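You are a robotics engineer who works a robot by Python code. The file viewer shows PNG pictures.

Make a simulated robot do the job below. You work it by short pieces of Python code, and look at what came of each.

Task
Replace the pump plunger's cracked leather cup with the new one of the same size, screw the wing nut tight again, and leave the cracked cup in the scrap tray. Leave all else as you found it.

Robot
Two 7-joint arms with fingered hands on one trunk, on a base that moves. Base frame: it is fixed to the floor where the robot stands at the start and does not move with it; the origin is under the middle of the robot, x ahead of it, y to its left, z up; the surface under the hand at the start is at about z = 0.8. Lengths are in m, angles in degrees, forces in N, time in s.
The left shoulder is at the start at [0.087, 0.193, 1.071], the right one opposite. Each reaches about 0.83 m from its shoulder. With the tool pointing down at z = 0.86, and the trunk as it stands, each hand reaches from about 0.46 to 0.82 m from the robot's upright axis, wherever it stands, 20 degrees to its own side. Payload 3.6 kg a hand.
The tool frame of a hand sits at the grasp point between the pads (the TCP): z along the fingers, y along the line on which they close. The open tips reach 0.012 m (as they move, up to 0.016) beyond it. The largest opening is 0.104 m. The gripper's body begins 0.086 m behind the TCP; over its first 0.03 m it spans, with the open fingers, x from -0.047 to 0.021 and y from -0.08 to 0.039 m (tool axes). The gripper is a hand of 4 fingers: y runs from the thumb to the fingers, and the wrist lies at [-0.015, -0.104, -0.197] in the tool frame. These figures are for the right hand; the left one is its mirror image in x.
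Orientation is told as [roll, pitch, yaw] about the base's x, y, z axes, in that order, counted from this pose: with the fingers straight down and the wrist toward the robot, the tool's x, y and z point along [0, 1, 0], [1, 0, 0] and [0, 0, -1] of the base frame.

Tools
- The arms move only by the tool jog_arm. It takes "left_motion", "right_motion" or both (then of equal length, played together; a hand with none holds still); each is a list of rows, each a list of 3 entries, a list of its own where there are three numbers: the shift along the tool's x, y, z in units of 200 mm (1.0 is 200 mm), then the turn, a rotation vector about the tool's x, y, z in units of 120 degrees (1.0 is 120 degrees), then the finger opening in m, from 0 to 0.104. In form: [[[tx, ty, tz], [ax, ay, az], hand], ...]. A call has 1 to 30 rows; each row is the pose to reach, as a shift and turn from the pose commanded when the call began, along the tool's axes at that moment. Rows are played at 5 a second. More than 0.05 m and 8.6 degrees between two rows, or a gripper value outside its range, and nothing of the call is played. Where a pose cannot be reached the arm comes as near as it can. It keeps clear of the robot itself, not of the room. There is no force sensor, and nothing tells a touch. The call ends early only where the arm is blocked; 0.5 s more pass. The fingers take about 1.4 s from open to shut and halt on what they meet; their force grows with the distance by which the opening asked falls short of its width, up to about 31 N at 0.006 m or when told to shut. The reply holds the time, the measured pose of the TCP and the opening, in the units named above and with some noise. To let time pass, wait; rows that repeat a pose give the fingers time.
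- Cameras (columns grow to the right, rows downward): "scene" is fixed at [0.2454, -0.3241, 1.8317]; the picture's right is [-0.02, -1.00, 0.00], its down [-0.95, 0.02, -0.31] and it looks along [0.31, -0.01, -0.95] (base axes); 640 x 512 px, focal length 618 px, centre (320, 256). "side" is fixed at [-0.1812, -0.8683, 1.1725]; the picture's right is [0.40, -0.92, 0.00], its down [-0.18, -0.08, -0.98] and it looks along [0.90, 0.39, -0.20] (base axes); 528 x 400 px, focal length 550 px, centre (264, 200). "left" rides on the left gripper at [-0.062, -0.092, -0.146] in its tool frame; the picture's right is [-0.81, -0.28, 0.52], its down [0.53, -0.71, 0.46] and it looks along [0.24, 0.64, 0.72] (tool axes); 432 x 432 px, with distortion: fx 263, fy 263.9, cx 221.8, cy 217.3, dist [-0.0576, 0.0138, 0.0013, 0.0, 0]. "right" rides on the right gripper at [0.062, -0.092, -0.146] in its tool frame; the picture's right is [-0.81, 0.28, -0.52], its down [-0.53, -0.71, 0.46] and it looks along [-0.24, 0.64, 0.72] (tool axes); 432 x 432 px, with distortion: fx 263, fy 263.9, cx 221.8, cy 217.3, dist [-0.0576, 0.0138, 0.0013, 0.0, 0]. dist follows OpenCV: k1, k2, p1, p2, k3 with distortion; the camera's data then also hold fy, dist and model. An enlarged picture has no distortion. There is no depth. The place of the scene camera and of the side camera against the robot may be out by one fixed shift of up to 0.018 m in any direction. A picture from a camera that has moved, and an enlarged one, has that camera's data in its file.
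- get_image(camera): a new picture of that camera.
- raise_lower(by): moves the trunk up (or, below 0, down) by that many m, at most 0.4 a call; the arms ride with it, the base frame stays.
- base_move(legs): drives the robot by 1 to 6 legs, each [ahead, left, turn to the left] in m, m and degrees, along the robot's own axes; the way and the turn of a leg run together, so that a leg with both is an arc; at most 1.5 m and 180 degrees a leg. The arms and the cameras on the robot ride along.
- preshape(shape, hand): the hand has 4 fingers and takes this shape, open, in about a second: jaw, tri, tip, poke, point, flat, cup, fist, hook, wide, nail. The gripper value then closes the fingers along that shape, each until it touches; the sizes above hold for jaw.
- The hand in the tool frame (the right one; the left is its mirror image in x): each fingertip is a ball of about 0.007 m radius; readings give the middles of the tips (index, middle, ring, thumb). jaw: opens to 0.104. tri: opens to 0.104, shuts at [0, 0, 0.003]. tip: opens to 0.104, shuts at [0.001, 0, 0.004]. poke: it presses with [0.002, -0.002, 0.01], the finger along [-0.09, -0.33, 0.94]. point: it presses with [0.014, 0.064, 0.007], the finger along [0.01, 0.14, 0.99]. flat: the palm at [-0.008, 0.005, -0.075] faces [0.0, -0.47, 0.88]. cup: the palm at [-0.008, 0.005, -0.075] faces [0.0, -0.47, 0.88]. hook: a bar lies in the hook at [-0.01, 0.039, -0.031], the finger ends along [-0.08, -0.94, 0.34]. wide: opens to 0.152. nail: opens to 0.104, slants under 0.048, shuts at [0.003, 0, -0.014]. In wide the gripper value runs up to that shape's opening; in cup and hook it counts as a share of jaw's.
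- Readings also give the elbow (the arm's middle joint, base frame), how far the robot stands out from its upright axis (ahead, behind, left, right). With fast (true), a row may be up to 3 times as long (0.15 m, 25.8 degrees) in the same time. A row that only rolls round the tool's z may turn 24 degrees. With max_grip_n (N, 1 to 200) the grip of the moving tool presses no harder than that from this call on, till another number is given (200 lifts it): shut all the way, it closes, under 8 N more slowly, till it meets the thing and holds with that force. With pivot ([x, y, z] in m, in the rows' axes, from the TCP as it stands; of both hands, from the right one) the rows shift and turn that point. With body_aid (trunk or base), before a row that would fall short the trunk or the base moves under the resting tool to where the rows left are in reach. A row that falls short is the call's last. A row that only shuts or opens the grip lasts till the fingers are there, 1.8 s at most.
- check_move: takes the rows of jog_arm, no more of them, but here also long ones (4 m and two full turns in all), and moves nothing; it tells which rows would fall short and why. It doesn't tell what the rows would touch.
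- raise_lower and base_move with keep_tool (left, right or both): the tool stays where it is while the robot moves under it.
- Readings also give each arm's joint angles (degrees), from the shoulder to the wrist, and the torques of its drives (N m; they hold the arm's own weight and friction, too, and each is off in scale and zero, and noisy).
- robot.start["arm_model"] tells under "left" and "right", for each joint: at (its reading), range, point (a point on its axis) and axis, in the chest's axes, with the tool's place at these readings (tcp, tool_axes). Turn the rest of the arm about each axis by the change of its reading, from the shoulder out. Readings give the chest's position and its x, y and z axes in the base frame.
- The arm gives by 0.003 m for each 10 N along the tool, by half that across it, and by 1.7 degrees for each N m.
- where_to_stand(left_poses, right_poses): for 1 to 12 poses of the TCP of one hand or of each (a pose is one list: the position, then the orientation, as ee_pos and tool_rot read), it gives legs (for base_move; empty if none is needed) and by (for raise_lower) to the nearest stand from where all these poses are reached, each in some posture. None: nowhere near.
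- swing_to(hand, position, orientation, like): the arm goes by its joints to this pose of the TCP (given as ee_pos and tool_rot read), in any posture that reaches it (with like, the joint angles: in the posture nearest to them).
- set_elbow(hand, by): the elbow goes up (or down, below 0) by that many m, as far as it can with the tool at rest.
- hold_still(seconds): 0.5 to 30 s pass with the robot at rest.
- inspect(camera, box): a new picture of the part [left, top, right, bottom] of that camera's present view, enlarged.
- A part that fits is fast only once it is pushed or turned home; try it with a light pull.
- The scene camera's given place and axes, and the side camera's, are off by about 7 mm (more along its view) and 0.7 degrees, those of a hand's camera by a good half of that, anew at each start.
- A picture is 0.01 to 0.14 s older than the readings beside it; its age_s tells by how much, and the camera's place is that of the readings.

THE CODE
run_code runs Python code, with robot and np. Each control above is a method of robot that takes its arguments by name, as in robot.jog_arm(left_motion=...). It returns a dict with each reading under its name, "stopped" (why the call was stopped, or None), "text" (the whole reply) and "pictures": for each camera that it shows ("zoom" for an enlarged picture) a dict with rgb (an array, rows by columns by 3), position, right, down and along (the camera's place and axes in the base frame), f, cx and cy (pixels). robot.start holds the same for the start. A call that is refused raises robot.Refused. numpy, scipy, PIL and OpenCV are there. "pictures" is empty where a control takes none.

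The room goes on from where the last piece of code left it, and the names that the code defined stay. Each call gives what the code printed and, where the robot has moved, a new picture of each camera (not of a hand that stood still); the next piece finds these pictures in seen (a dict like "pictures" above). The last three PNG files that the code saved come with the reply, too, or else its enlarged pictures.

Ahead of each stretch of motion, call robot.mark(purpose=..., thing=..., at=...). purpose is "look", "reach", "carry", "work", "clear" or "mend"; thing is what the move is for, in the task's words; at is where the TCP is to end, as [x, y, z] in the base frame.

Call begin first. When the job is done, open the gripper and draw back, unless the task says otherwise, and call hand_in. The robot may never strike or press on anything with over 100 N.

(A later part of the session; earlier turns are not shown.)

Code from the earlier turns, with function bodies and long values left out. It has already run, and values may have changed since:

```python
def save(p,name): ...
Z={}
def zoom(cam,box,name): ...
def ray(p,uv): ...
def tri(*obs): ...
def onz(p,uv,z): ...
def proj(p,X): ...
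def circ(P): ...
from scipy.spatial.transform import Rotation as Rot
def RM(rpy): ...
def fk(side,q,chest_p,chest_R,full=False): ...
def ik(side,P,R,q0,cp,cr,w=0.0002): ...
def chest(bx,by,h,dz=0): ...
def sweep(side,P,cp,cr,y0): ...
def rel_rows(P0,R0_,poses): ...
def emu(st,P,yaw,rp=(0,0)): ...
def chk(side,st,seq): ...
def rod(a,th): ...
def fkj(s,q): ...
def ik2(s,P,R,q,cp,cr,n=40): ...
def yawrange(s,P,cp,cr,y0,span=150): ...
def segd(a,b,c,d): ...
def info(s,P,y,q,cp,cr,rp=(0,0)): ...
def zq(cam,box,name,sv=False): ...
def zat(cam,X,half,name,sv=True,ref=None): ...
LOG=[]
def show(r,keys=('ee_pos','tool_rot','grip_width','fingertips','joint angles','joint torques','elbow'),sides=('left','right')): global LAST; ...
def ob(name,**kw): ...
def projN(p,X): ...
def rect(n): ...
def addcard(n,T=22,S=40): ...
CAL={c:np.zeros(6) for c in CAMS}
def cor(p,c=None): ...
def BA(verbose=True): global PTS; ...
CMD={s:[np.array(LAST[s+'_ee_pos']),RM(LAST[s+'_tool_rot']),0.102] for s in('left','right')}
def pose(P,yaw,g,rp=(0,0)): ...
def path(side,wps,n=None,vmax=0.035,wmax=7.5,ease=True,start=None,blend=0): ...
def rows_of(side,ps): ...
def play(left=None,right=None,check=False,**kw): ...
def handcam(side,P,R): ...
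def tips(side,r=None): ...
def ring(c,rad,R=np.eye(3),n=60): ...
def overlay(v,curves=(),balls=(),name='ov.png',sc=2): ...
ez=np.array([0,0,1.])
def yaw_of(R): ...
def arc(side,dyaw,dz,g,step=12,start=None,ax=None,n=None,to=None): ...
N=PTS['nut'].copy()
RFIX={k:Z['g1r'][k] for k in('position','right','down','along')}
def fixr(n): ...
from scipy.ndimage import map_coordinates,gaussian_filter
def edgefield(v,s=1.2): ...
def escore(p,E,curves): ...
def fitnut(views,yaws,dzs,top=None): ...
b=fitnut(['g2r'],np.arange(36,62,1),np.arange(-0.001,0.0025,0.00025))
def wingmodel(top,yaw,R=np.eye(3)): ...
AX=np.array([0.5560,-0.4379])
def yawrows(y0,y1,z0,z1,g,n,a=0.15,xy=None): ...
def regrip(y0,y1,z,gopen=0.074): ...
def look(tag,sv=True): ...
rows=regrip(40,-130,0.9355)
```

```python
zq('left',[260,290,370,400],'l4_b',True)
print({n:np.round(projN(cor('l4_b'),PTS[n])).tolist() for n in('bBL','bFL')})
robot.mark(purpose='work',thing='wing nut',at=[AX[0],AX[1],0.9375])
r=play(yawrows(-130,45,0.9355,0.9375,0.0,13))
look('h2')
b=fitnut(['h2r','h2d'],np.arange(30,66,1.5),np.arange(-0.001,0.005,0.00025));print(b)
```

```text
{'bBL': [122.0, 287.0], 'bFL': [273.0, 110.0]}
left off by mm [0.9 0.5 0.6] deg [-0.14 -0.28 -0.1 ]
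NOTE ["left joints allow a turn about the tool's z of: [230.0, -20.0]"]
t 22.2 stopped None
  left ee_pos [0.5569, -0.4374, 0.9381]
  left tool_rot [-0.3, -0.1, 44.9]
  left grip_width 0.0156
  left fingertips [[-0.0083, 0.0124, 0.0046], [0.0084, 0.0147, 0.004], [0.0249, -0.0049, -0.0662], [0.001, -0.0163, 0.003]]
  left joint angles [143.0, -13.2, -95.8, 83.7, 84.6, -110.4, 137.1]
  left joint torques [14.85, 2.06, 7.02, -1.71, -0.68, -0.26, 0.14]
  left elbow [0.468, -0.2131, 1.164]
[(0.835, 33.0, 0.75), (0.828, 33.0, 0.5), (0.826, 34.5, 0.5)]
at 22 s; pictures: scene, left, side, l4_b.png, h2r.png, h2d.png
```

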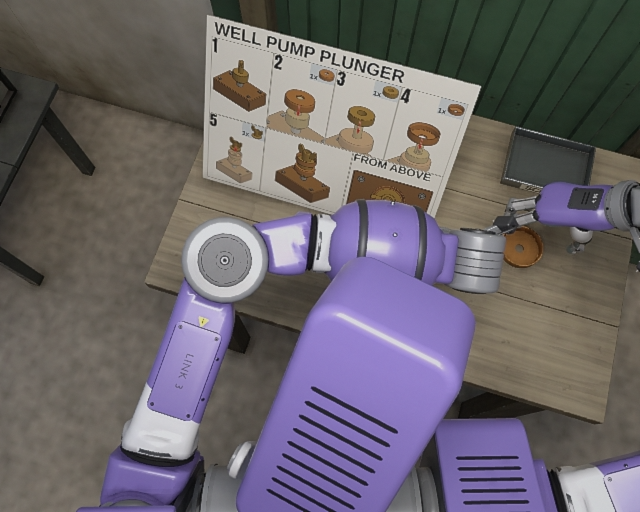

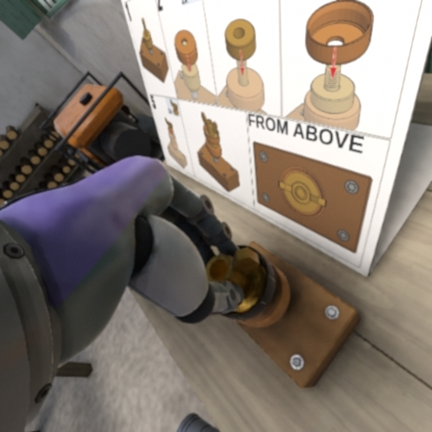

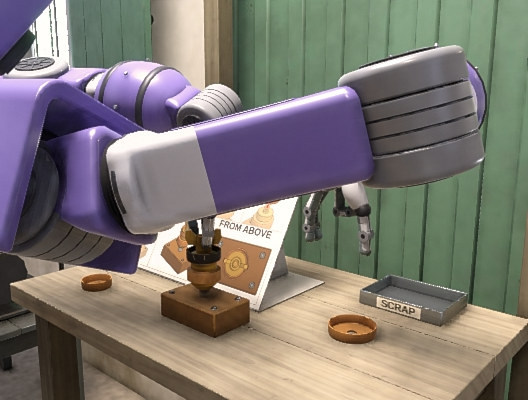

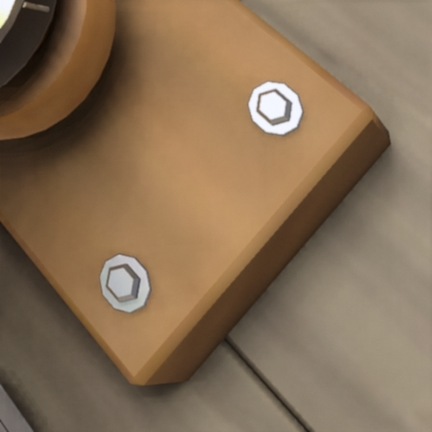

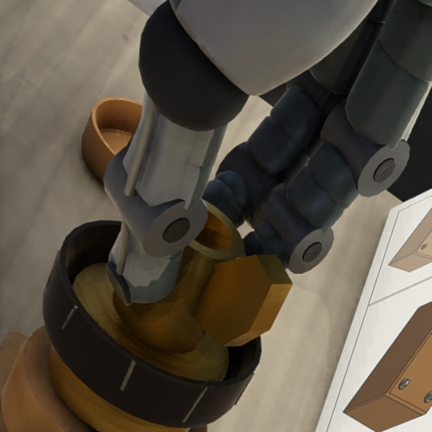

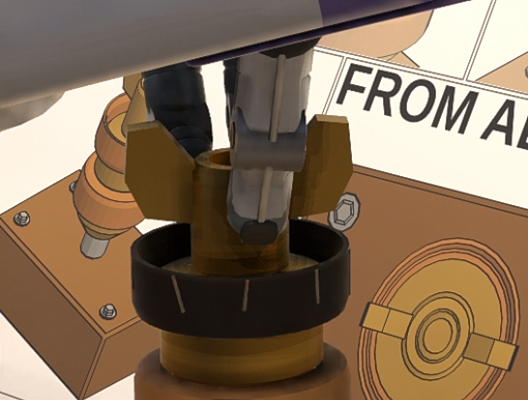

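```python
ob('bBL',l4_b=(123,282));ob('bFL',l4_b=(273,106))
BA(False);print(PTS['nut'],CAL)
N=PTS['nut'].copy()
b0=fitnut(['g1r','g1d'],np.arange(-22,-12,1),np.arange(-0.002,0.0015,0.0002));print('start',b0)
print('g2',fitnut(['g2r','g2d'],np.arange(42,58,1),np.arange(-0.002,0.002,0.0002)))
b=fitnut(['h2r','h2d'],np.arange(28,44,1),np.arange(-0.001,0.003,0.0002));print('h2',b)
Z0=b0[0][2];YAW0=b0[0][1]
HIST=[(YAW0,0.0),(b[0][1]+180,b[0][2]-Z0)]
def unscrew_stroke(tag,nutyaw,rise,end=42,bias=0.0012):
    z=0.9348+rise/1000;y0=yaw_of(CMD['left'][1])
    robot.mark(purpose='work',thing='wing nut',at=[AX[0],AX[1],z+0.001+bias])
    rows=regrip(y0,nutyaw-180,z)+yawrows(nutyaw-180,end,z,z+0.001+bias,0.0,13)
    r=play(rows,max_grip_n=18)
    look(tag)
    c=fitnut([tag+'r',tag+'d'],np.arange(end-20,end+18,2),(rise+Z0)/1000+np.arange(-0.0004,0.0036,0.0004))
    b=fitnut([tag+'r',tag+'d'],c[0][1]+np.arange(-2,2.1,1),c[0][2]/1000+np.arange(-0.0004,0.00041,0.0001))
    HIST.append((HIST[-1][0]+180+b[0][1]-nutyaw,b[0][2]-Z0));print(tag,b[0],'turned %.0f rise %.2f'%(HIST[-1][0]-YAW0,HIST[-1][1]))
    return b[0][1],b[0][2]-Z0
ny,rs=unscrew_stroke('u3',b[0][1],b[0][2]-Z0)
print(HIST)
```

```text
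[ 0.5561 -0.4377  0.9385] {'scene': array([-0.0104,  0.0007,  0.0049,  0.0045, -0.0006, -0.0047]), 'side': array([-0.0098,  0.0011,  0.0068, -0.0013,  0.0045, -0.0037]), 'left': array([ 0.0004, -0.003 , -0.0043, -0.0017, -0.    , -0.0027]), 'right': array([-0.0019,  0.0027,  0.0009, -0.0019, -0.0046,  0.0042])}
start [(0.851, -19.0, -1.0), (0.85, -19.0, -1.2), (0.847, -19.0, -0.6)]
g2 [(0.832, 48.0, -0.4), (0.824, 48.0, -0.6), (0.819, 48.0, -0.2)]
h2 [(0.827, 33.0, 0.6), (0.827, 34.0, 0.6), (0.822, 35.0, 0.6)]
Traceback (most recent call last):
  File "code27", line 20, in <module>
    ny,rs=unscrew_stroke('u3',b[0][1],b[0][2]-Z0)
          ~~~~~~~~~~~~~~^^^^^^^^^^^^^^^^^^^^^^^^^
  File "code27", line 14, in unscrew_stroke
    r=play(rows,max_grip_n=18)
  File "code16", line 33, in play
    r=robot.jog_arm(**a,**kw)
Refused: row 5 steps farther than a row can; nothing moved
at 22 s; pictures: scene, side
```

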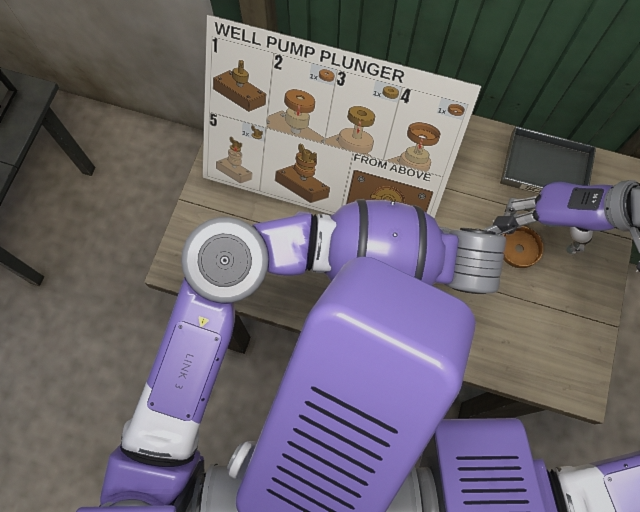

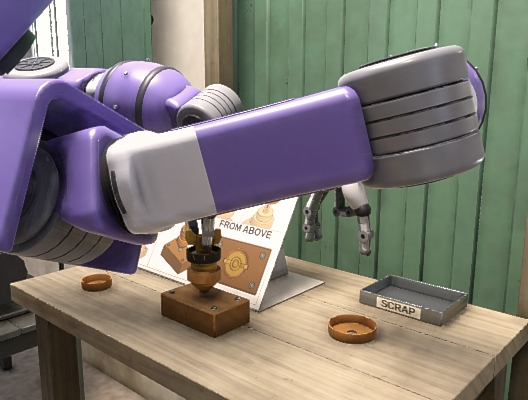

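```python
AX=np.array([0.5557,-0.4377])
def regrip(y0,y1,z,gopen=0.074):
    P,R,_=CMD['left'];rows=[(P,R,0.05)]
    sg=np.sign(y1-y0)
    rows+=[pose([*AX,z],y0+sg*6,gopen)]
    n=int(np.ceil(abs(y1-y0-sg*6)/0.85/23.5))
    m=yawrows(y0+sg*6,y1,z,z,gopen,n,a=0.15)
    m[-1]=m[-1][:2]+(0.045,)
    return rows+m+[m[-1][:2]+(0.0,)]
ny,rs=unscrew_stroke('u3',33.5,1.6,bias=0.0013)
print(HIST)
```

```text
left off by mm [ 1.8  0.6 -0.1] deg [-0.25 -0.62 -0.2 ]
NOTE ["left joints allow a turn about the tool's z of: [220.0, -30.0]"]
t 30.2 stopped None
  left ee_pos [0.5575, -0.4371, 0.9386]
  left tool_rot [-0.6, -0.3, 41.8]
  left grip_width 0.0126
  left fingertips [[-0.0086, 0.0116, 0.0038], [0.0099, 0.013, 0.0034], [0.0249, -0.0049, -0.0662], [0.0002, -0.0169, 0.0027]]
  left joint angles [143.0, -12.2, -95.7, 85.9, 83.3, -109.3, 135.5]
  left joint torques [14.16, 1.9, 7.33, -1.6, -0.69, -0.14, 0.02]
  left elbow [0.4699, -0.2081, 1.1634]
u3 (0.836, 30.0, 1.7) turned 408 rise 2.70
[(-19.0, 0.0), (213.0, 1.6), (389.5, 2.7)]
at 30 s; pictures: scene, left, side, u3r.png, u3d.png
```

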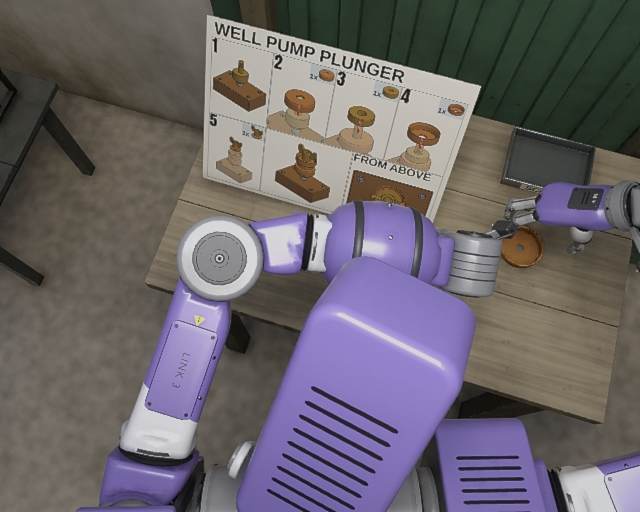

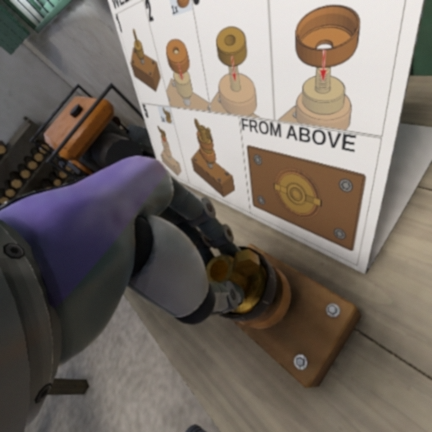

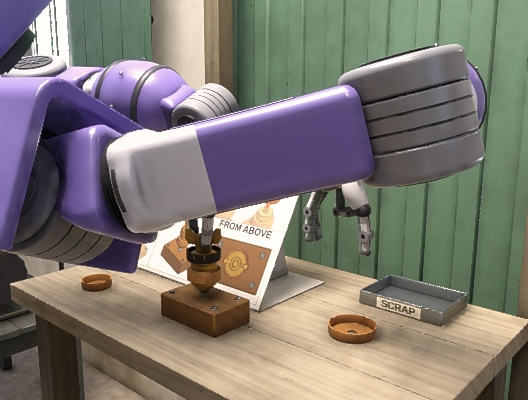

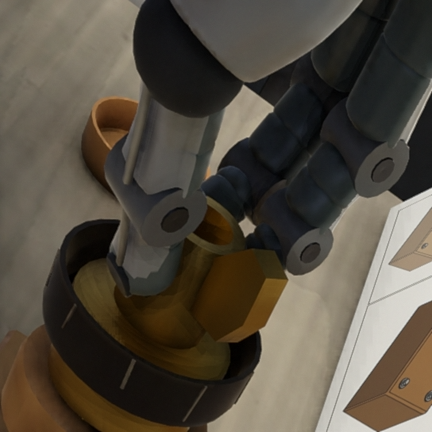

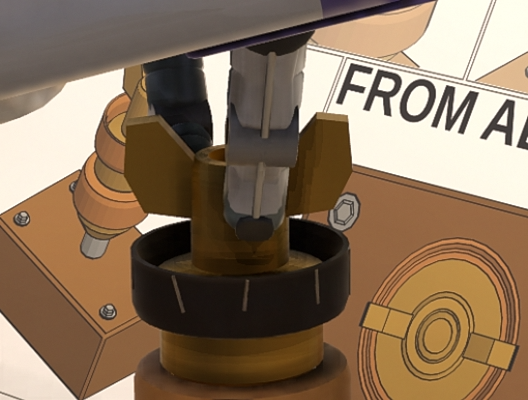

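```python
def show(r,keys=('ee_pos','tool_rot','grip_width','fingertips','joint torques'),sides=('left','right')):
    global LAST
    LAST=r;LOG.append({k:v for k,v in r.items() if k not in('pictures',)})
    for s in sides: print(' t',r.get('time_s'),'stopped',r['stopped'],s,*[r.get(s+'_'+k) for k in keys])
k=4
while k<=6:
    prev=rs
    ny,rs=unscrew_stroke('u%d'%k,ny,rs,end=45,bias=0.0018);k+=1
    if not 0.7<rs-prev<1.7 or LAST['stopped']: print('unusual');break
print(HIST)
```

```text
left off by mm [ 1.9  0.3 -1.4] deg [ 0.07 -0.21 -0.  ]
NOTE ["left joints allow a turn about the tool's z of: [230.0, -20.0]"]
 t 38.4 stopped None left [0.5576, -0.4374, 0.9389] [-0.1, -0.2, 45.0] 0.0156 [[-0.0086, 0.0134, 0.0022], [0.0079, 0.0141, 0.0039], [0.0249, -0.0049, -0.0662], [-0.0002, -0.0184, 0.0021]] [14.57, 0.97, 8.17, -0.87, -0.32, 0.33, 0.0]
u4 (0.87, 35.0, 2.9) turned 594 rise 3.90
left off by mm [-0.3 -0.3 -1.7] deg [-0.07 -0.21 -0.  ]
NOTE ["left joints allow a turn about the tool's z of: [220.0, -30.0]"]
 t 46.3 stopped None left [0.5554, -0.438, 0.9398] [-0.2, -0.1, 45.0] 0.0159 [[-0.0093, 0.0116, 0.0035], [0.0092, 0.0131, 0.0041], [0.0258, -0.0036, -0.0654], [0.0014, -0.0185, 0.0018]] [14.62, 1.29, 7.75, -1.91, -0.83, 0.4, 0.16]
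u5 (0.906, 36.0, 3.6) turned 774 rise 4.60
unusual
[(-19.0, 0.0), (213.0, 1.6), (389.5, 2.7), (574.5, 3.9), (755.5, 4.6)]
at 46 s; pictures: scene, left, side, u4d.png, u5r.png, u5d.png
```

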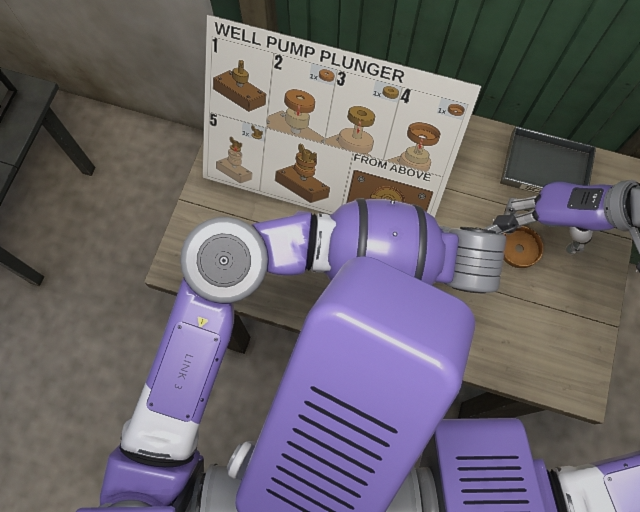

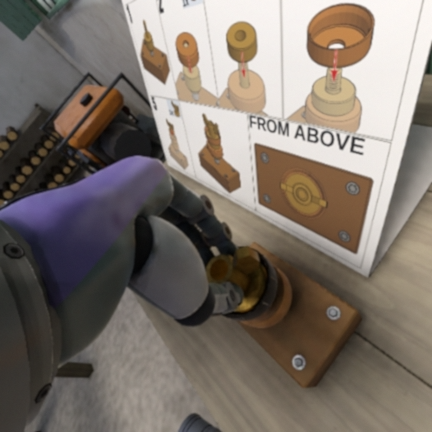

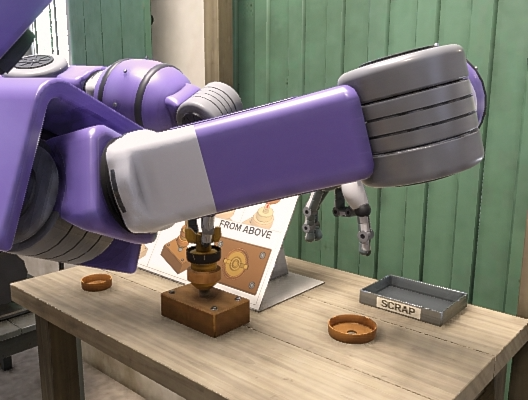

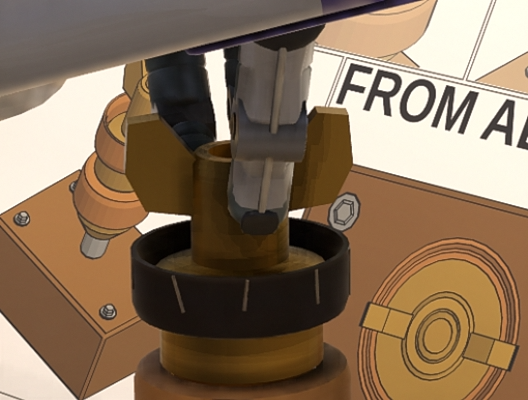

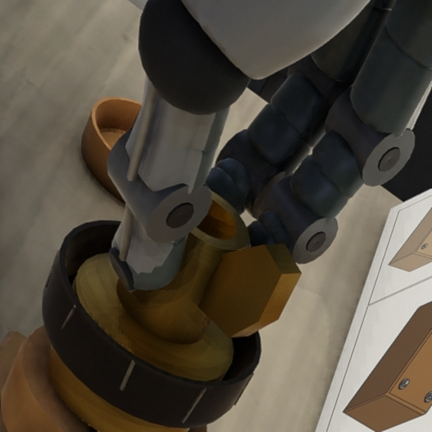

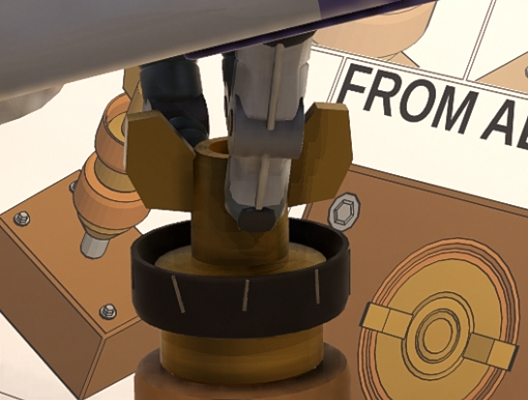

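```python
rs=4.8
while k<=8:
    prev=rs
    ny,rs=unscrew_stroke('u%d'%k,ny,rs,end=45,bias=0.0018);k+=1
    if not 0.4<rs-prev<1.8 or LAST['stopped']: print('unusual');break
print(HIST)
```

```text
left off by mm [ 1.6 -0.6 -2.5] deg [-0.35 -0.35  0.3 ]
NOTE ["left joints allow a turn about the tool's z of: [230.0, -30.0]"]
 t 54.6 stopped None left [0.5573, -0.4383, 0.9399] [-0.5, 0.0, 45.3] 0.0166 [[-0.0093, 0.0116, 0.0035], [0.0102, 0.013, 0.004], [0.0256, -0.0032, -0.0659], [0.0008, -0.0172, 0.0019]] [13.86, 2.26, 7.26, -1.82, -0.4, -0.08, 0.05]
u6 (0.892, 32.0, 4.4) turned 950 rise 5.40
left off by mm [ 1.9 -1.1 -3. ] deg [-0.28 -0.57 -0.1 ]
NOTE ["left joints allow a turn about the tool's z of: [230.0, -30.0]"]
 t 62.6 stopped None left [0.5576, -0.4388, 0.94] [-0.6, -0.2, 44.9] 0.014 [[-0.0085, 0.013, 0.0032], [0.0099, 0.0134, 0.0043], [0.0248, -0.0044, -0.0649], [0.0003, -0.0171, 0.0028]] [14.83, 3.72, 7.18, -2.23, -1.17, -0.03, 0.15]
u7 (0.928, 36.0, 5.4) turned 1134 rise 6.40
left off by mm [ 1.8 -0.6 -1.8] deg [-0.   -0.57 -0.2 ]
NOTE ["left joints allow a turn about the tool's z of: [220.0, -30.0]"]
 t 70.7 stopped None left [0.5575, -0.4383, 0.9422] [-0.4, -0.4, 44.8] 0.0144 [[-0.0082, 0.0126, 0.0036], [0.0077, 0.0141, 0.0046], [0.0248, -0.0044, -0.0649], [0.0004, -0.0177, 0.0034]] [14.6, 1.98, 7.29, -1.53, -0.71, -0.14, 0.16]
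u8 (0.953, 36.0, 6.4) turned 1314 rise 7.40
[(-19.0, 0.0), (213.0, 1.6), (389.5, 2.7), (574.5, 3.9), (755.5, 4.6), (931.5, 5.4), (1115.5, 6.4), (1295.5, 7.4)]
at 71 s; pictures: scene, side, u7d.png, u8r.png, u8d.png
```

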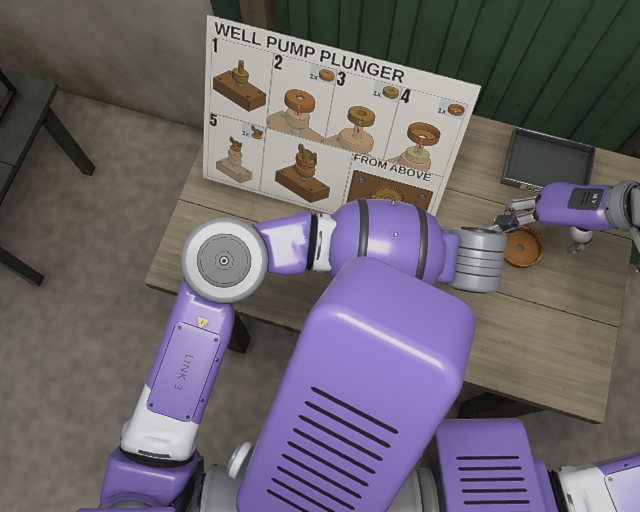

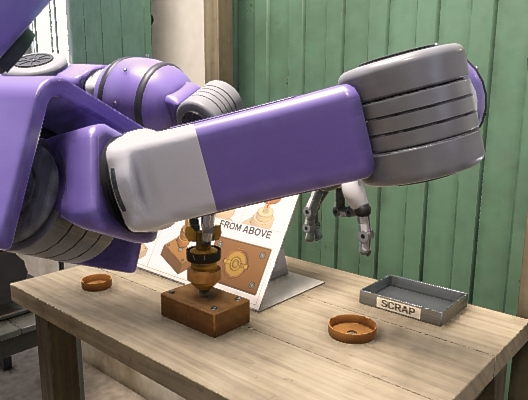

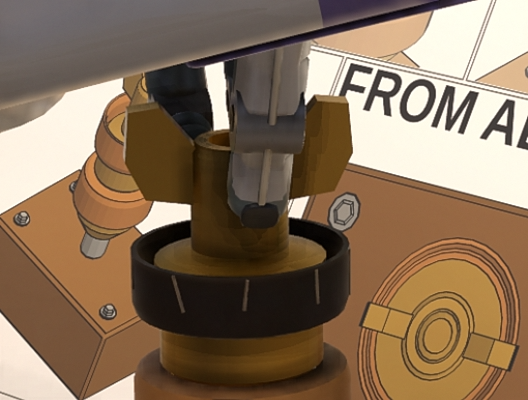

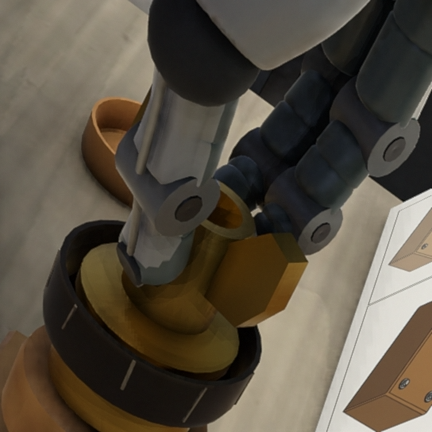

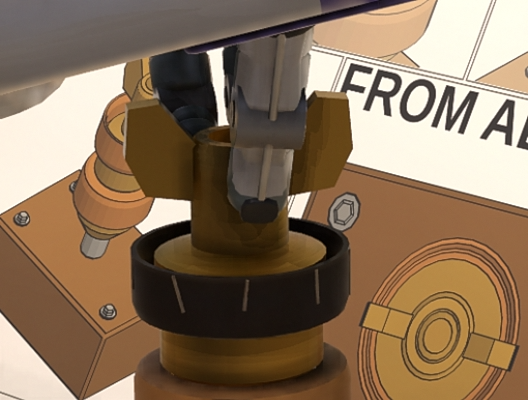

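```python
while k<=12:
    prev=rs
    ny,rs=unscrew_stroke('u%d'%k,ny,rs,end=45,bias=0.0016);k+=1
    if not 0.5<rs-prev<1.5 or LAST['stopped']: print('unusual');break
print(HIST)
```

```text
left off by mm [0.9 1.1 0.2] deg [ 0.   -0.14  0.2 ]
NOTE ["left joints allow a turn about the tool's z of: [220.0, -30.0]"]
 t 79.2 stopped None left [0.5566, -0.4366, 0.945] [-0.1, -0.1, 45.2] 0.0144 [[-0.0093, 0.0119, 0.004], [0.0089, 0.0128, 0.0042], [0.0245, -0.0061, -0.0669], [0.0004, -0.0177, 0.0034]] [13.92, 1.74, 7.11, -1.12, -0.2, -0.18, -0.05]
u9 (0.856, 28.0, 6.4) turned 1486 rise 7.40
unusual
[(-19.0, 0.0), (213.0, 1.6), (389.5, 2.7), (574.5, 3.9), (755.5, 4.6), (931.5, 5.4), (1115.5, 6.4), (1295.5, 7.4), (1467.5, 7.4)]
at 79 s; pictures: scene, side, u9r.png, u9d.png
```

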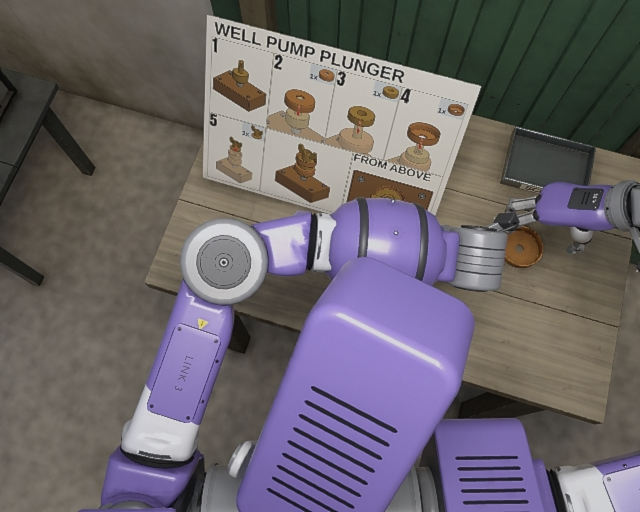

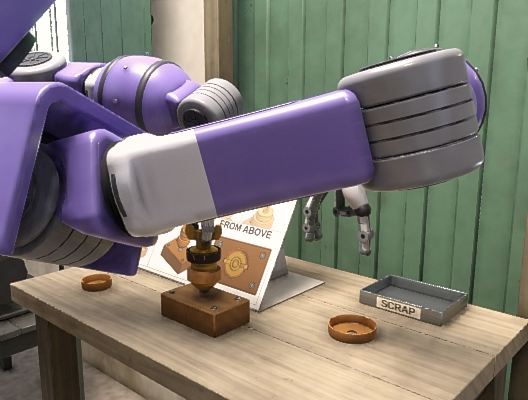

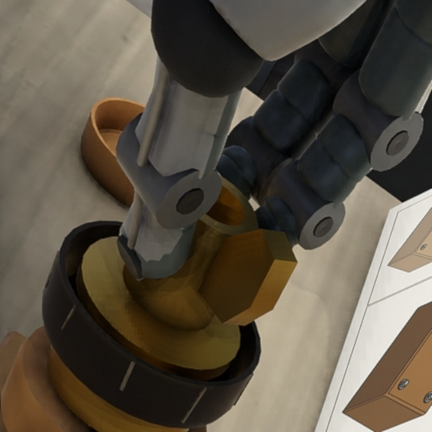

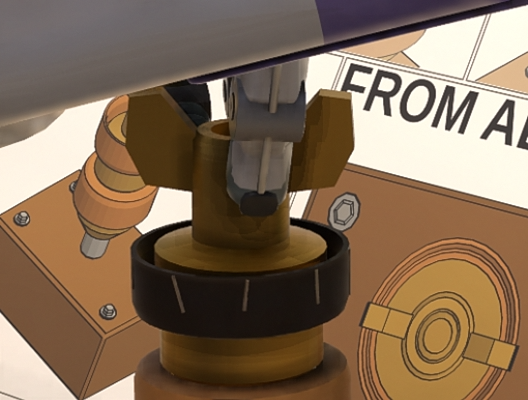

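```python
z=CMD['left'][0][2]
robot.mark(purpose='work',thing='wing nut',at=[AX[0],AX[1],z+0.006])
r=play([pose([*AX,z+d],45,0.0) for d in(0.002,0.004,0.006)])
look('v1');zq('left',[170,190,300,320],'v1l',True)
```

```text
left off by mm [-0.6 -0.1 -0.5] deg [-0.07  0.07 -0.1 ]
NOTE ["left joints allow a turn about the tool's z of: [220.0, -30.0]"]
 t 80.2 stopped None left [0.5551, -0.4378, 0.9503] [0.0, 0.1, 44.9] 0.0143 [[-0.0093, 0.0119, 0.004], [0.0094, 0.0115, 0.0048], [0.0245, -0.0061, -0.0669], [0.0004, -0.0177, 0.0034]] [13.91, 2.17, 6.48, -1.81, -0.23, -0.19, -0.07]
at 80 s; pictures: scene, left, side, v1r.png, v1d.png, v1l.png
```

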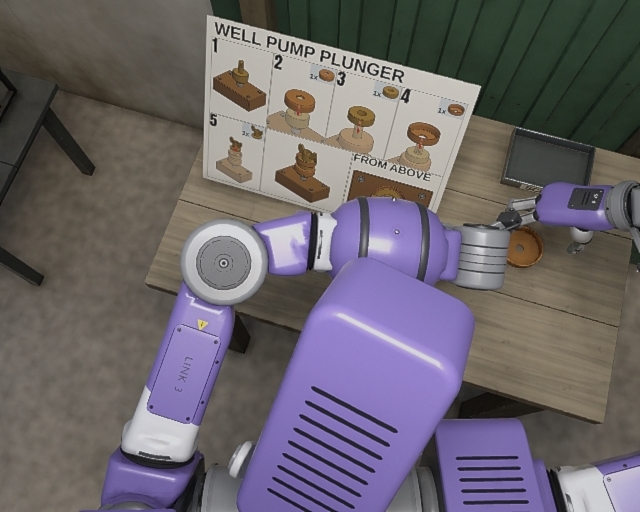

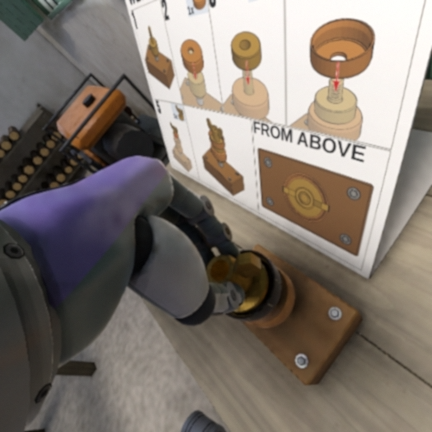

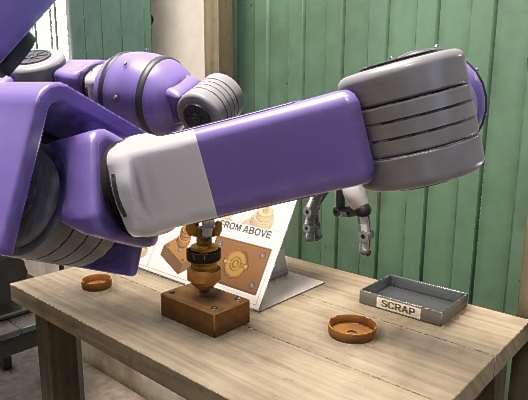

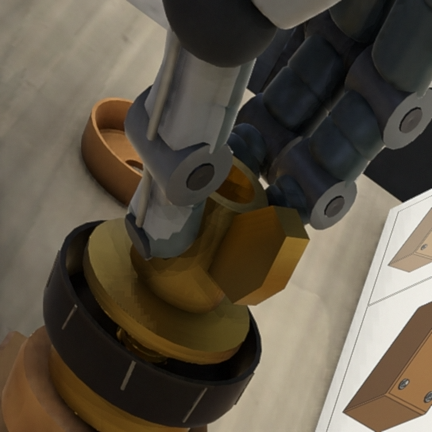

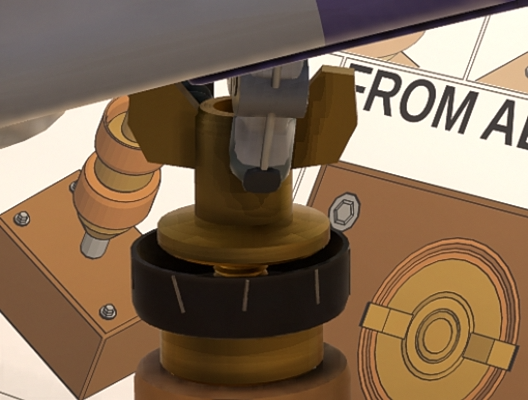

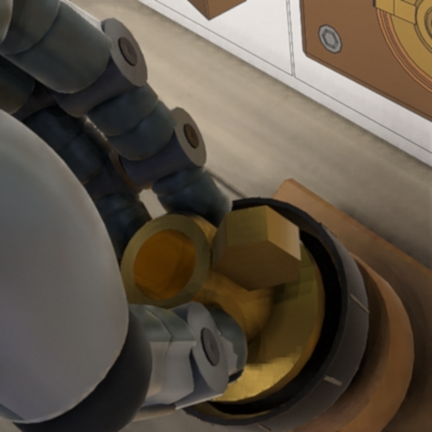

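```python
from scipy.optimize import minimize
def fitnut6(views,top,yaw,tilt=(0,0),sig=(2.5,1.2)):
    x=np.r_[np.array(top)*1000,yaw/2,np.array(tilt)/2]
    def mk(x):
        R=Rot.from_rotvec([x[4]*2,x[5]*2,0],degrees=True).as_matrix();t=x[:3]/1000
        return wingmodel(t,x[3]*2,R)+[ring(t-0.034*R[:,2],0.0215,R)]
    for s in sig:
        D=[(cor(v),edgefield(v,s)) for v in views]
        o=minimize(lambda x:-sum(escore(p,E,mk(x)) for p,E in D),x,method='Nelder-Mead',options=dict(initial_simplex=np.vstack([x,x+0.8*np.eye(6)]),maxfev=500,xatol=0.03,fatol=1e-4));x=o.x
    print('top',x[:3]/1000,'yaw %.1f'%(x[3]*2),'tilt',x[4:]*2,'score %.3f'%-o.fun);return x[:3]/1000,x[3]*2,x[4:]*2,mk(x)
f=fitnut6(['v1r','v1d','v1l'],N+[0,0,0.0135],28)
overlay('v1r',f[3],(),'o1.png');overlay('v1d',f[3],(),'o2.png')
print('tray bottom',tri((cor('s_tray'),(94,335)),(cor('d_tray'),(38,214))),tri((cor('s_tray'),(465,433)),(cor('d_tray'),(371,313)),(cor('r1_tray'),(257,407))))
print('block corner',tri((cor('r0_bl'),(227,412)),(cor('l2_pl'),(418,263)),(cor('l3_b'),(243,407))))
TC=np.mean([PTS[k] for k in('tBL','tBR','tFR','tFL')],axis=0);print(TC)
for y in(45,35,20,-60,-75):
    play(None,[pose([*AX,0.96],50,0.08),pose([*AX,0.918],50,0.06),pose([*AX,0.96],50,0.06),pose([0.62,-0.65,0.93],(50+y)/2,0.06),pose([TC[0],TC[1],0.87],y,0.06),pose([TC[0],TC[1],0.818],y,0.06)][3:],check=True)
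```

```text
top [ 0.556  -0.4399  0.9524] yaw 26.3 tilt [-0.4968  0.9585] score 1.298
tray bottom (array([ 0.725 , -0.6534,  0.7992]), [0.0002, 0.0002]) (array([ 0.6809, -0.7954,  0.7979]), [0.0008, 0.0006, 0.0013])
block corner (array([ 0.4999, -0.486 ,  0.8006]), [0.0006, 0.0011, 0.0006])
[ 0.7546 -0.7409  0.8222]
3 rows: right hand would fall short: row 3 (row 3: the arm is stretched; short by 0.018 m and 0.0 degrees; the last pose is in reach with the trunk moved by -0.05 m; with body_aid the robot looks for a place from which the rows are in reach)
right fingertips at the last pose, as now bent (base frame): [[0.781, -0.701, 0.814], [0.794, -0.714, 0.814], [0.767, -0.763, 0.873], [0.72, -0.775, 0.815]]
3 rows: every row is in reach
right fingertips at the last pose, as now bent (base frame): [[0.788, -0.706, 0.814], [0.798, -0.721, 0.814], [0.763, -0.765, 0.873], [0.715, -0.768, 0.815]]
3 rows: every row is in reach
right fingertips at the last pose, as now bent (base frame): [[0.796, -0.716, 0.814], [0.802, -0.733, 0.814], [0.756, -0.767, 0.873], [0.709, -0.757, 0.815]]
3 rows: every row is in reach
right fingertips at the last pose, as now bent (base frame): [[0.786, -0.777, 0.814], [0.77, -0.786, 0.814], [0.729, -0.747, 0.873], [0.73, -0.699, 0.815]]
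3 rows: every row is in reach
right fingertips at the last pose, as now bent (base frame): [[0.775, -0.784, 0.814], [0.758, -0.788, 0.814], [0.728, -0.74, 0.873], [0.742, -0.694, 0.815]]
at 80 s; pictures: scene, side, o1.png, o2.png
```

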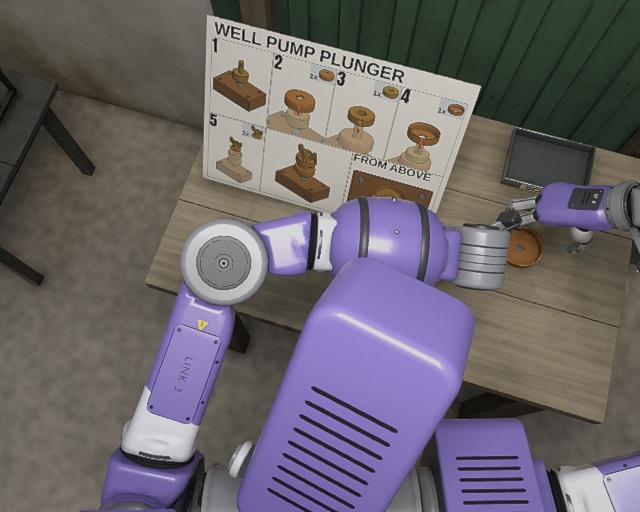

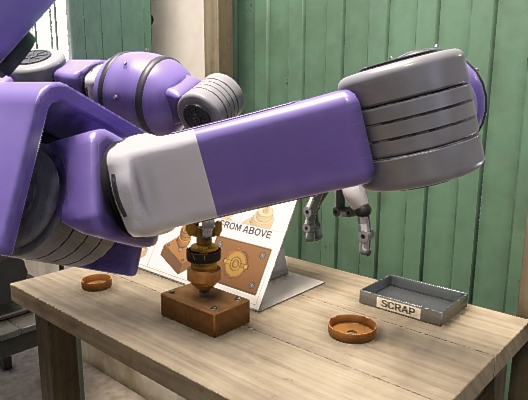

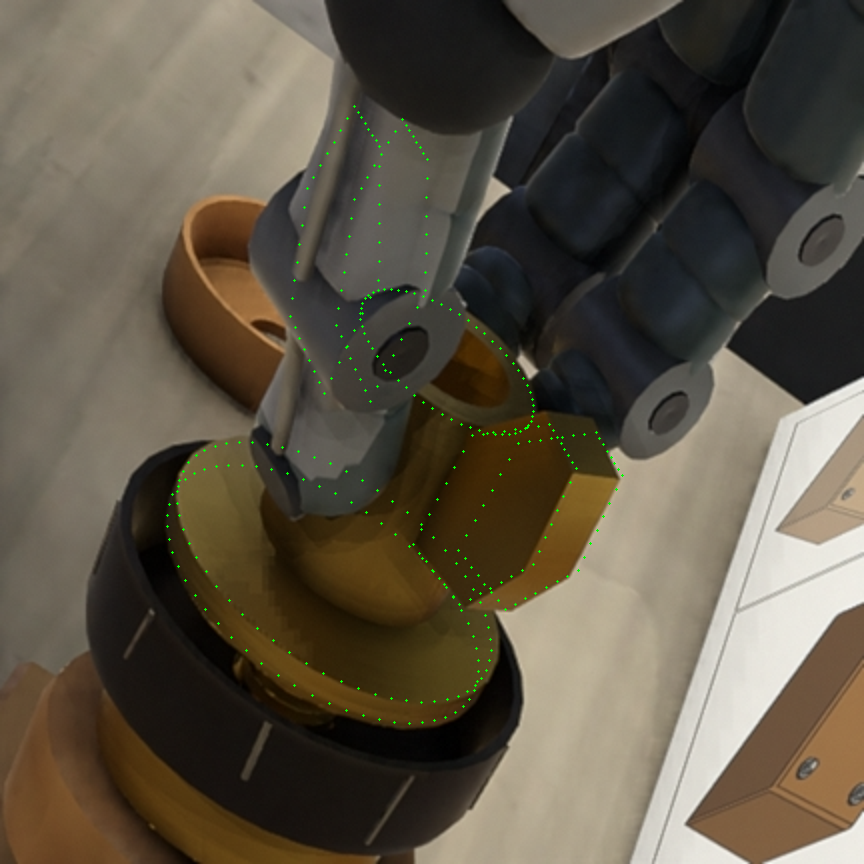

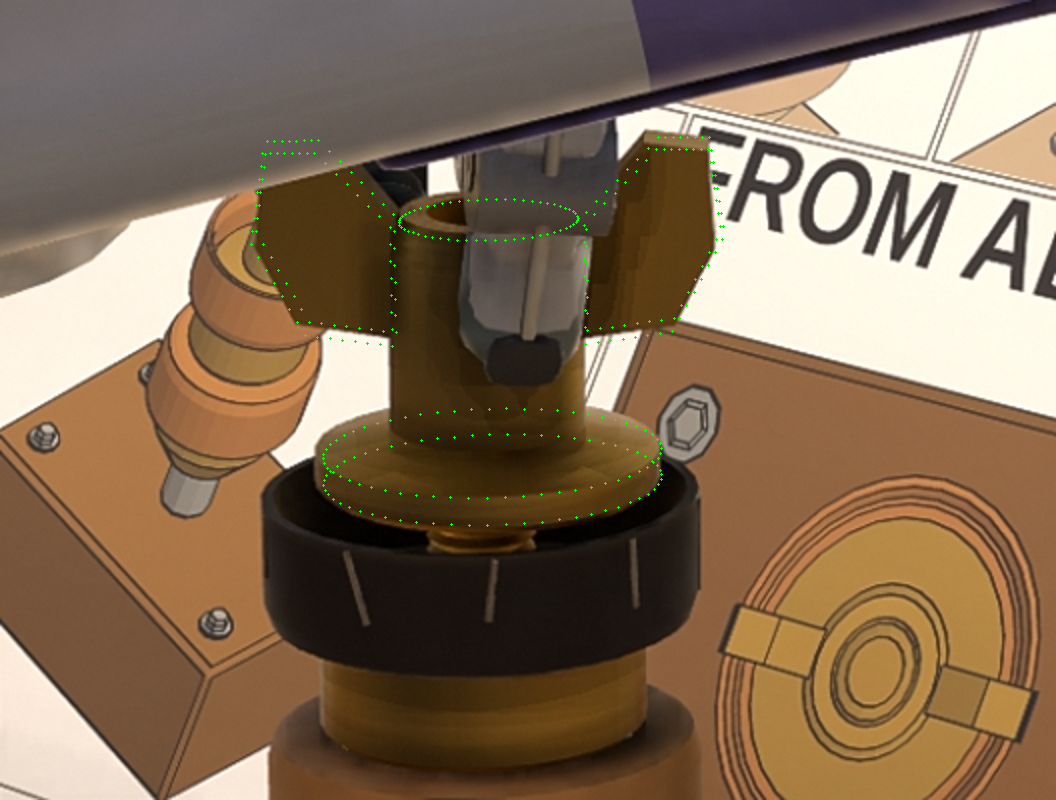

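```python
NS=np.array([0.555,-0.285])
CA=np.array([0.5561,-0.4377])
up=[pose([*AX,z],45,0.0) for z in(0.956,0.965,0.976)]
Lp=up+path('left',[pose([0.556,-0.41,0.988],38,0),pose([0.555,-0.33,0.96],8,0),pose([*NS,0.89],-15,0),pose([*NS,0.845],-20,0)],start=up[-1],n=13,blend=1)
Lp+=[pose([*NS,z],-20,0) for z in(0.838,0.833,0.8305)]
Rp=[tuple(CMD['right'])]*10+path('right',[pose([0.56,-0.52,0.98],57,0.08),pose([*CA,0.962],50,0.078)],n=9,blend=1)
play(Lp,Rp,check=True)
robot.mark(purpose='carry',thing='wing nut',at=[NS[0],NS[1],0.8305])
r=play(Lp,Rp)
zq('left',[170,190,320,340],'w1l',True);zq('right',[140,200,290,350],'w1r',True);zq('side',[100,215,250,328],'w1d',True)
```

```text
19 rows: every row is in reach
left fingertips at the last pose, as now bent (base frame): [[0.563, -0.298, 0.826], [0.569, -0.282, 0.826], [0.558, -0.261, 0.896], [0.538, -0.28, 0.827]]
right fingertips at the last pose, as now bent (base frame): [[0.58, -0.396, 0.958], [0.594, -0.407, 0.958], [0.571, -0.459, 1.017], [0.526, -0.474, 0.959]]
left off by mm [ 0.6 -0.9 -0.1] deg [ 0.09 -0.03 -0.  ]
right off by mm [ 0.3 -0.9 -0.1] deg [0.28 0.02 0.1 ]
NOTE ["left joints allow a turn about the tool's z of: [50.0, -100.0]", "right joints allow a turn about the tool's z of: [10.0, -110.0]"]
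 t 84.5 stopped None left [0.5556, -0.2859, 0.8304] [0.1, 0.0, -20.0] 0.0137 [[-0.0093, 0.0119, 0.004], [0.0097, 0.0126, 0.0057], [0.0244, -0.0034, -0.0652], [0.001, -0.0178, 0.0038]] [13.11, -0.28, 6.85, 1.1, -0.79, 0.03, 0.03]
 t 84.5 stopped None right [0.5564, -0.4386, 0.9619] [0.2, -0.2, 50.1] 0.0781 [[0.0095, 0.046, 0.0038], [-0.0088, 0.0454, 0.0033], [-0.0253, -0.0069, -0.0548], [-0.0004, -0.0471, 0.003]] [10.0, 5.29, 7.35, -3.63, 0.15, 0.97, 0.01]
at 84 s; pictures: scene, right, left, side, w1l.png, w1r.png, w1d.png
```

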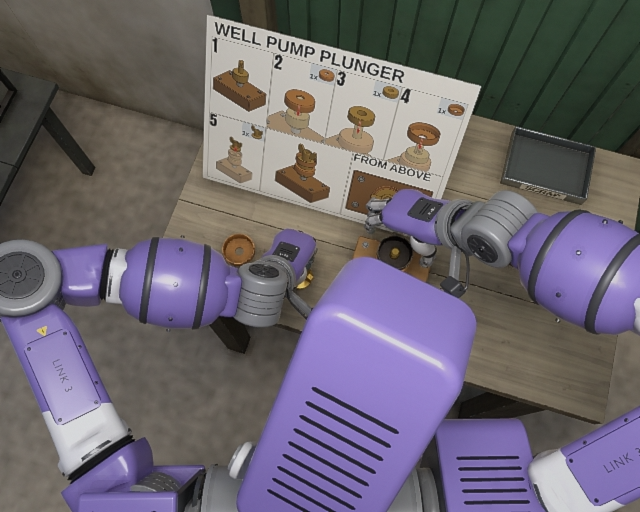

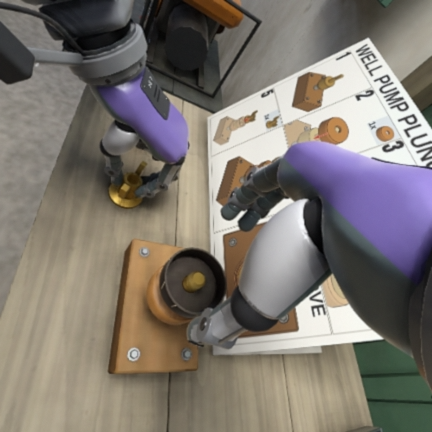

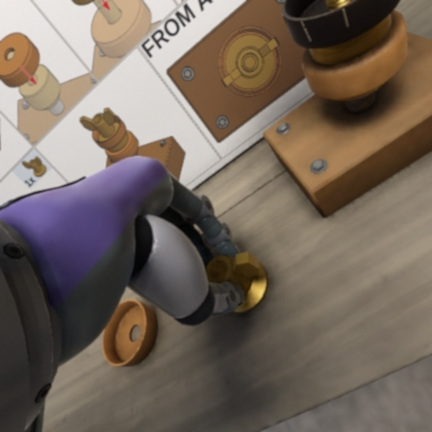

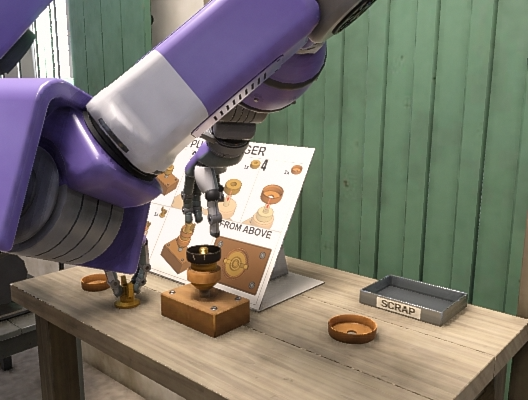

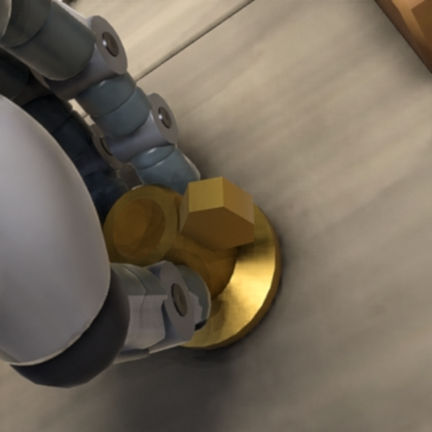

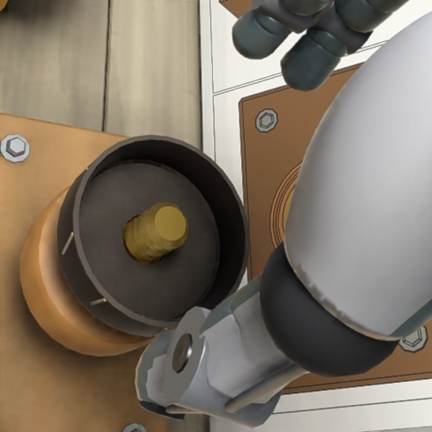

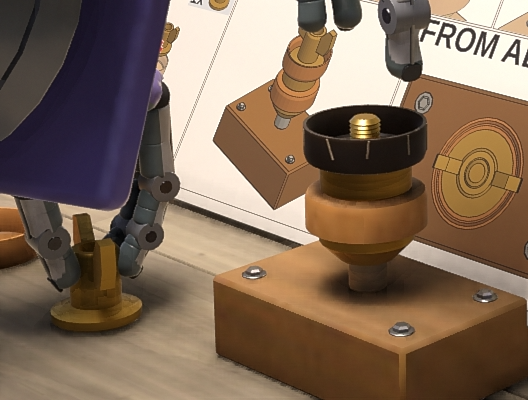

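```python
zq('side',[95,265,165,318],'w2d',True)
zq('left',[85,285,175,375],'w2c1',True)
zq('right',[156,244,228,316],'w2r',True)
zq('scene',[355,222,435,286],'w2s');zq('side',[165,222,250,286],'w2ds');zq('right',[90,150,162,222],'w2rn')
f=fitnut6(['w2d','w1l','w2rn'],[0.555,-0.287,0.833],-39)
print(projN(cor('w2r'),np.r_[CA,0.922]),projN(cor('w2c1'),PTS['c1']))
```

```text
top [ 0.5544 -0.2858  0.8337] yaw -39.1 tilt [-0.7936  1.9832] score 1.277
[259.6366 216.7047] [188.1931 217.6482]
at 84 s; pictures: w2d.png, w2c1.png, w2r.png
```

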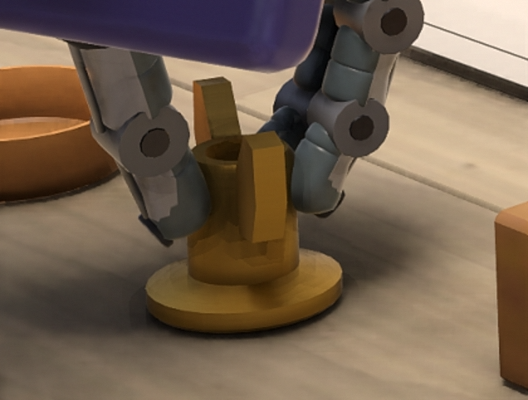

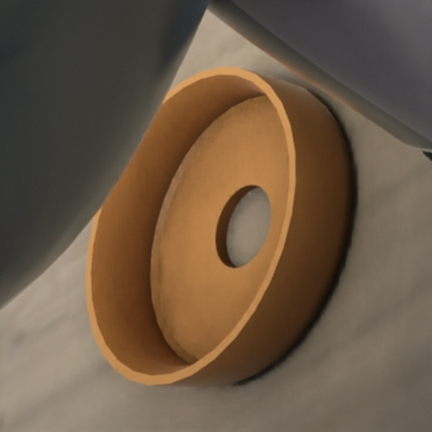

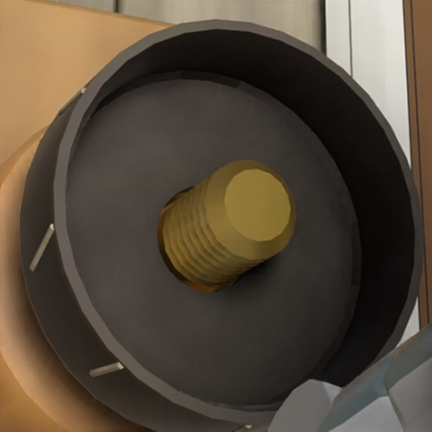

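```python
ob('stud',w2r=(257,205))
C1=np.array([0.6016,-0.1800])
P,R,_=CMD['left']
Lp=[(P,R,0.048)]
Lp+=path('left',[pose([*NS,0.885],-20,0.05),pose([0.597,-0.19,0.875],-20,0.078),pose([*C1,0.85],-20,0.078),pose([*C1,0.817],-20,0.078)],start=Lp[-1],n=14,blend=0.6)
Rp=[tuple(CMD['right'])]*8+path('right',[pose([CA[0],CA[1]+0.0005,0.916],50,0.076)],n=7)
for x in Lp: print(np.round(x[0],3),round(x[2],3))
Lp+=[Lp[-1][:2]+(0.0,)];Rp+=[Rp[-1][:2]+(0.0,)]
robot.mark(purpose='reach',thing='cracked leather cup (right hand) and new leather cup (left hand)',at=[CA[0],CA[1],0.916])
r=play(Lp,Rp,max_grip_n=12)
zq('left',[170,190,320,340],'x1l',True);zq('right',[120,190,270,340],'x1r',True);zq('side',[70,215,250,351],'x1d',True)
```

```text
[ 0.555 -0.285  0.83 ] 0.048
[ 0.555 -0.285  0.834] 0.048
[ 0.555 -0.285  0.844] 0.049
[ 0.555 -0.285  0.862] 0.049
[ 0.557 -0.281  0.877] 0.05
[ 0.562 -0.27   0.883] 0.054
[ 0.569 -0.253  0.882] 0.06
[ 0.577 -0.235  0.88 ] 0.065
[ 0.585 -0.217  0.878] 0.07
[ 0.592 -0.2    0.874] 0.075
[ 0.598 -0.188  0.865] 0.078
[ 0.601 -0.182  0.848] 0.078
[ 0.602 -0.18   0.831] 0.078
[ 0.602 -0.18   0.82 ] 0.078
[ 0.602 -0.18   0.817] 0.078
left off by mm [ 1.4 -1.6  0.2] deg [ 0.09 -0.03 -0.  ]
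right off by mm [0.6 0.3 0.7] deg [0.2  0.09 0.3 ]
NOTE ["left joints allow a turn about the tool's z of: [210.0, -120.0]", "right joints allow a turn about the tool's z of: [0.0, -120.0]"]
 t 90.8 stopped None left [0.603, -0.1816, 0.8172] [0.1, 0.0, -20.0] 0.0471 [[-0.0089, 0.0279, 0.0034], [0.0088, 0.0305, 0.0039], [0.0247, -0.0067, -0.0596], [0.0004, -0.0354, 0.0021]] [11.61, -0.97, 6.68, 0.86, -0.38, 0.28, -0.06]
 t 90.8 stopped None right [0.5567, -0.4369, 0.9167] [0.2, -0.1, 50.3] 0.0481 [[0.008, 0.0307, 0.0035], [-0.0085, 0.0307, 0.0034], [-0.0248, -0.0065, -0.0604], [0.0001, -0.033, 0.0026]] [10.73, 4.71, 7.57, -2.9, 0.03, 0.92, 0.02]
at 91 s; pictures: scene, right, left, side, x1l.png, x1r.png, x1d.png
```

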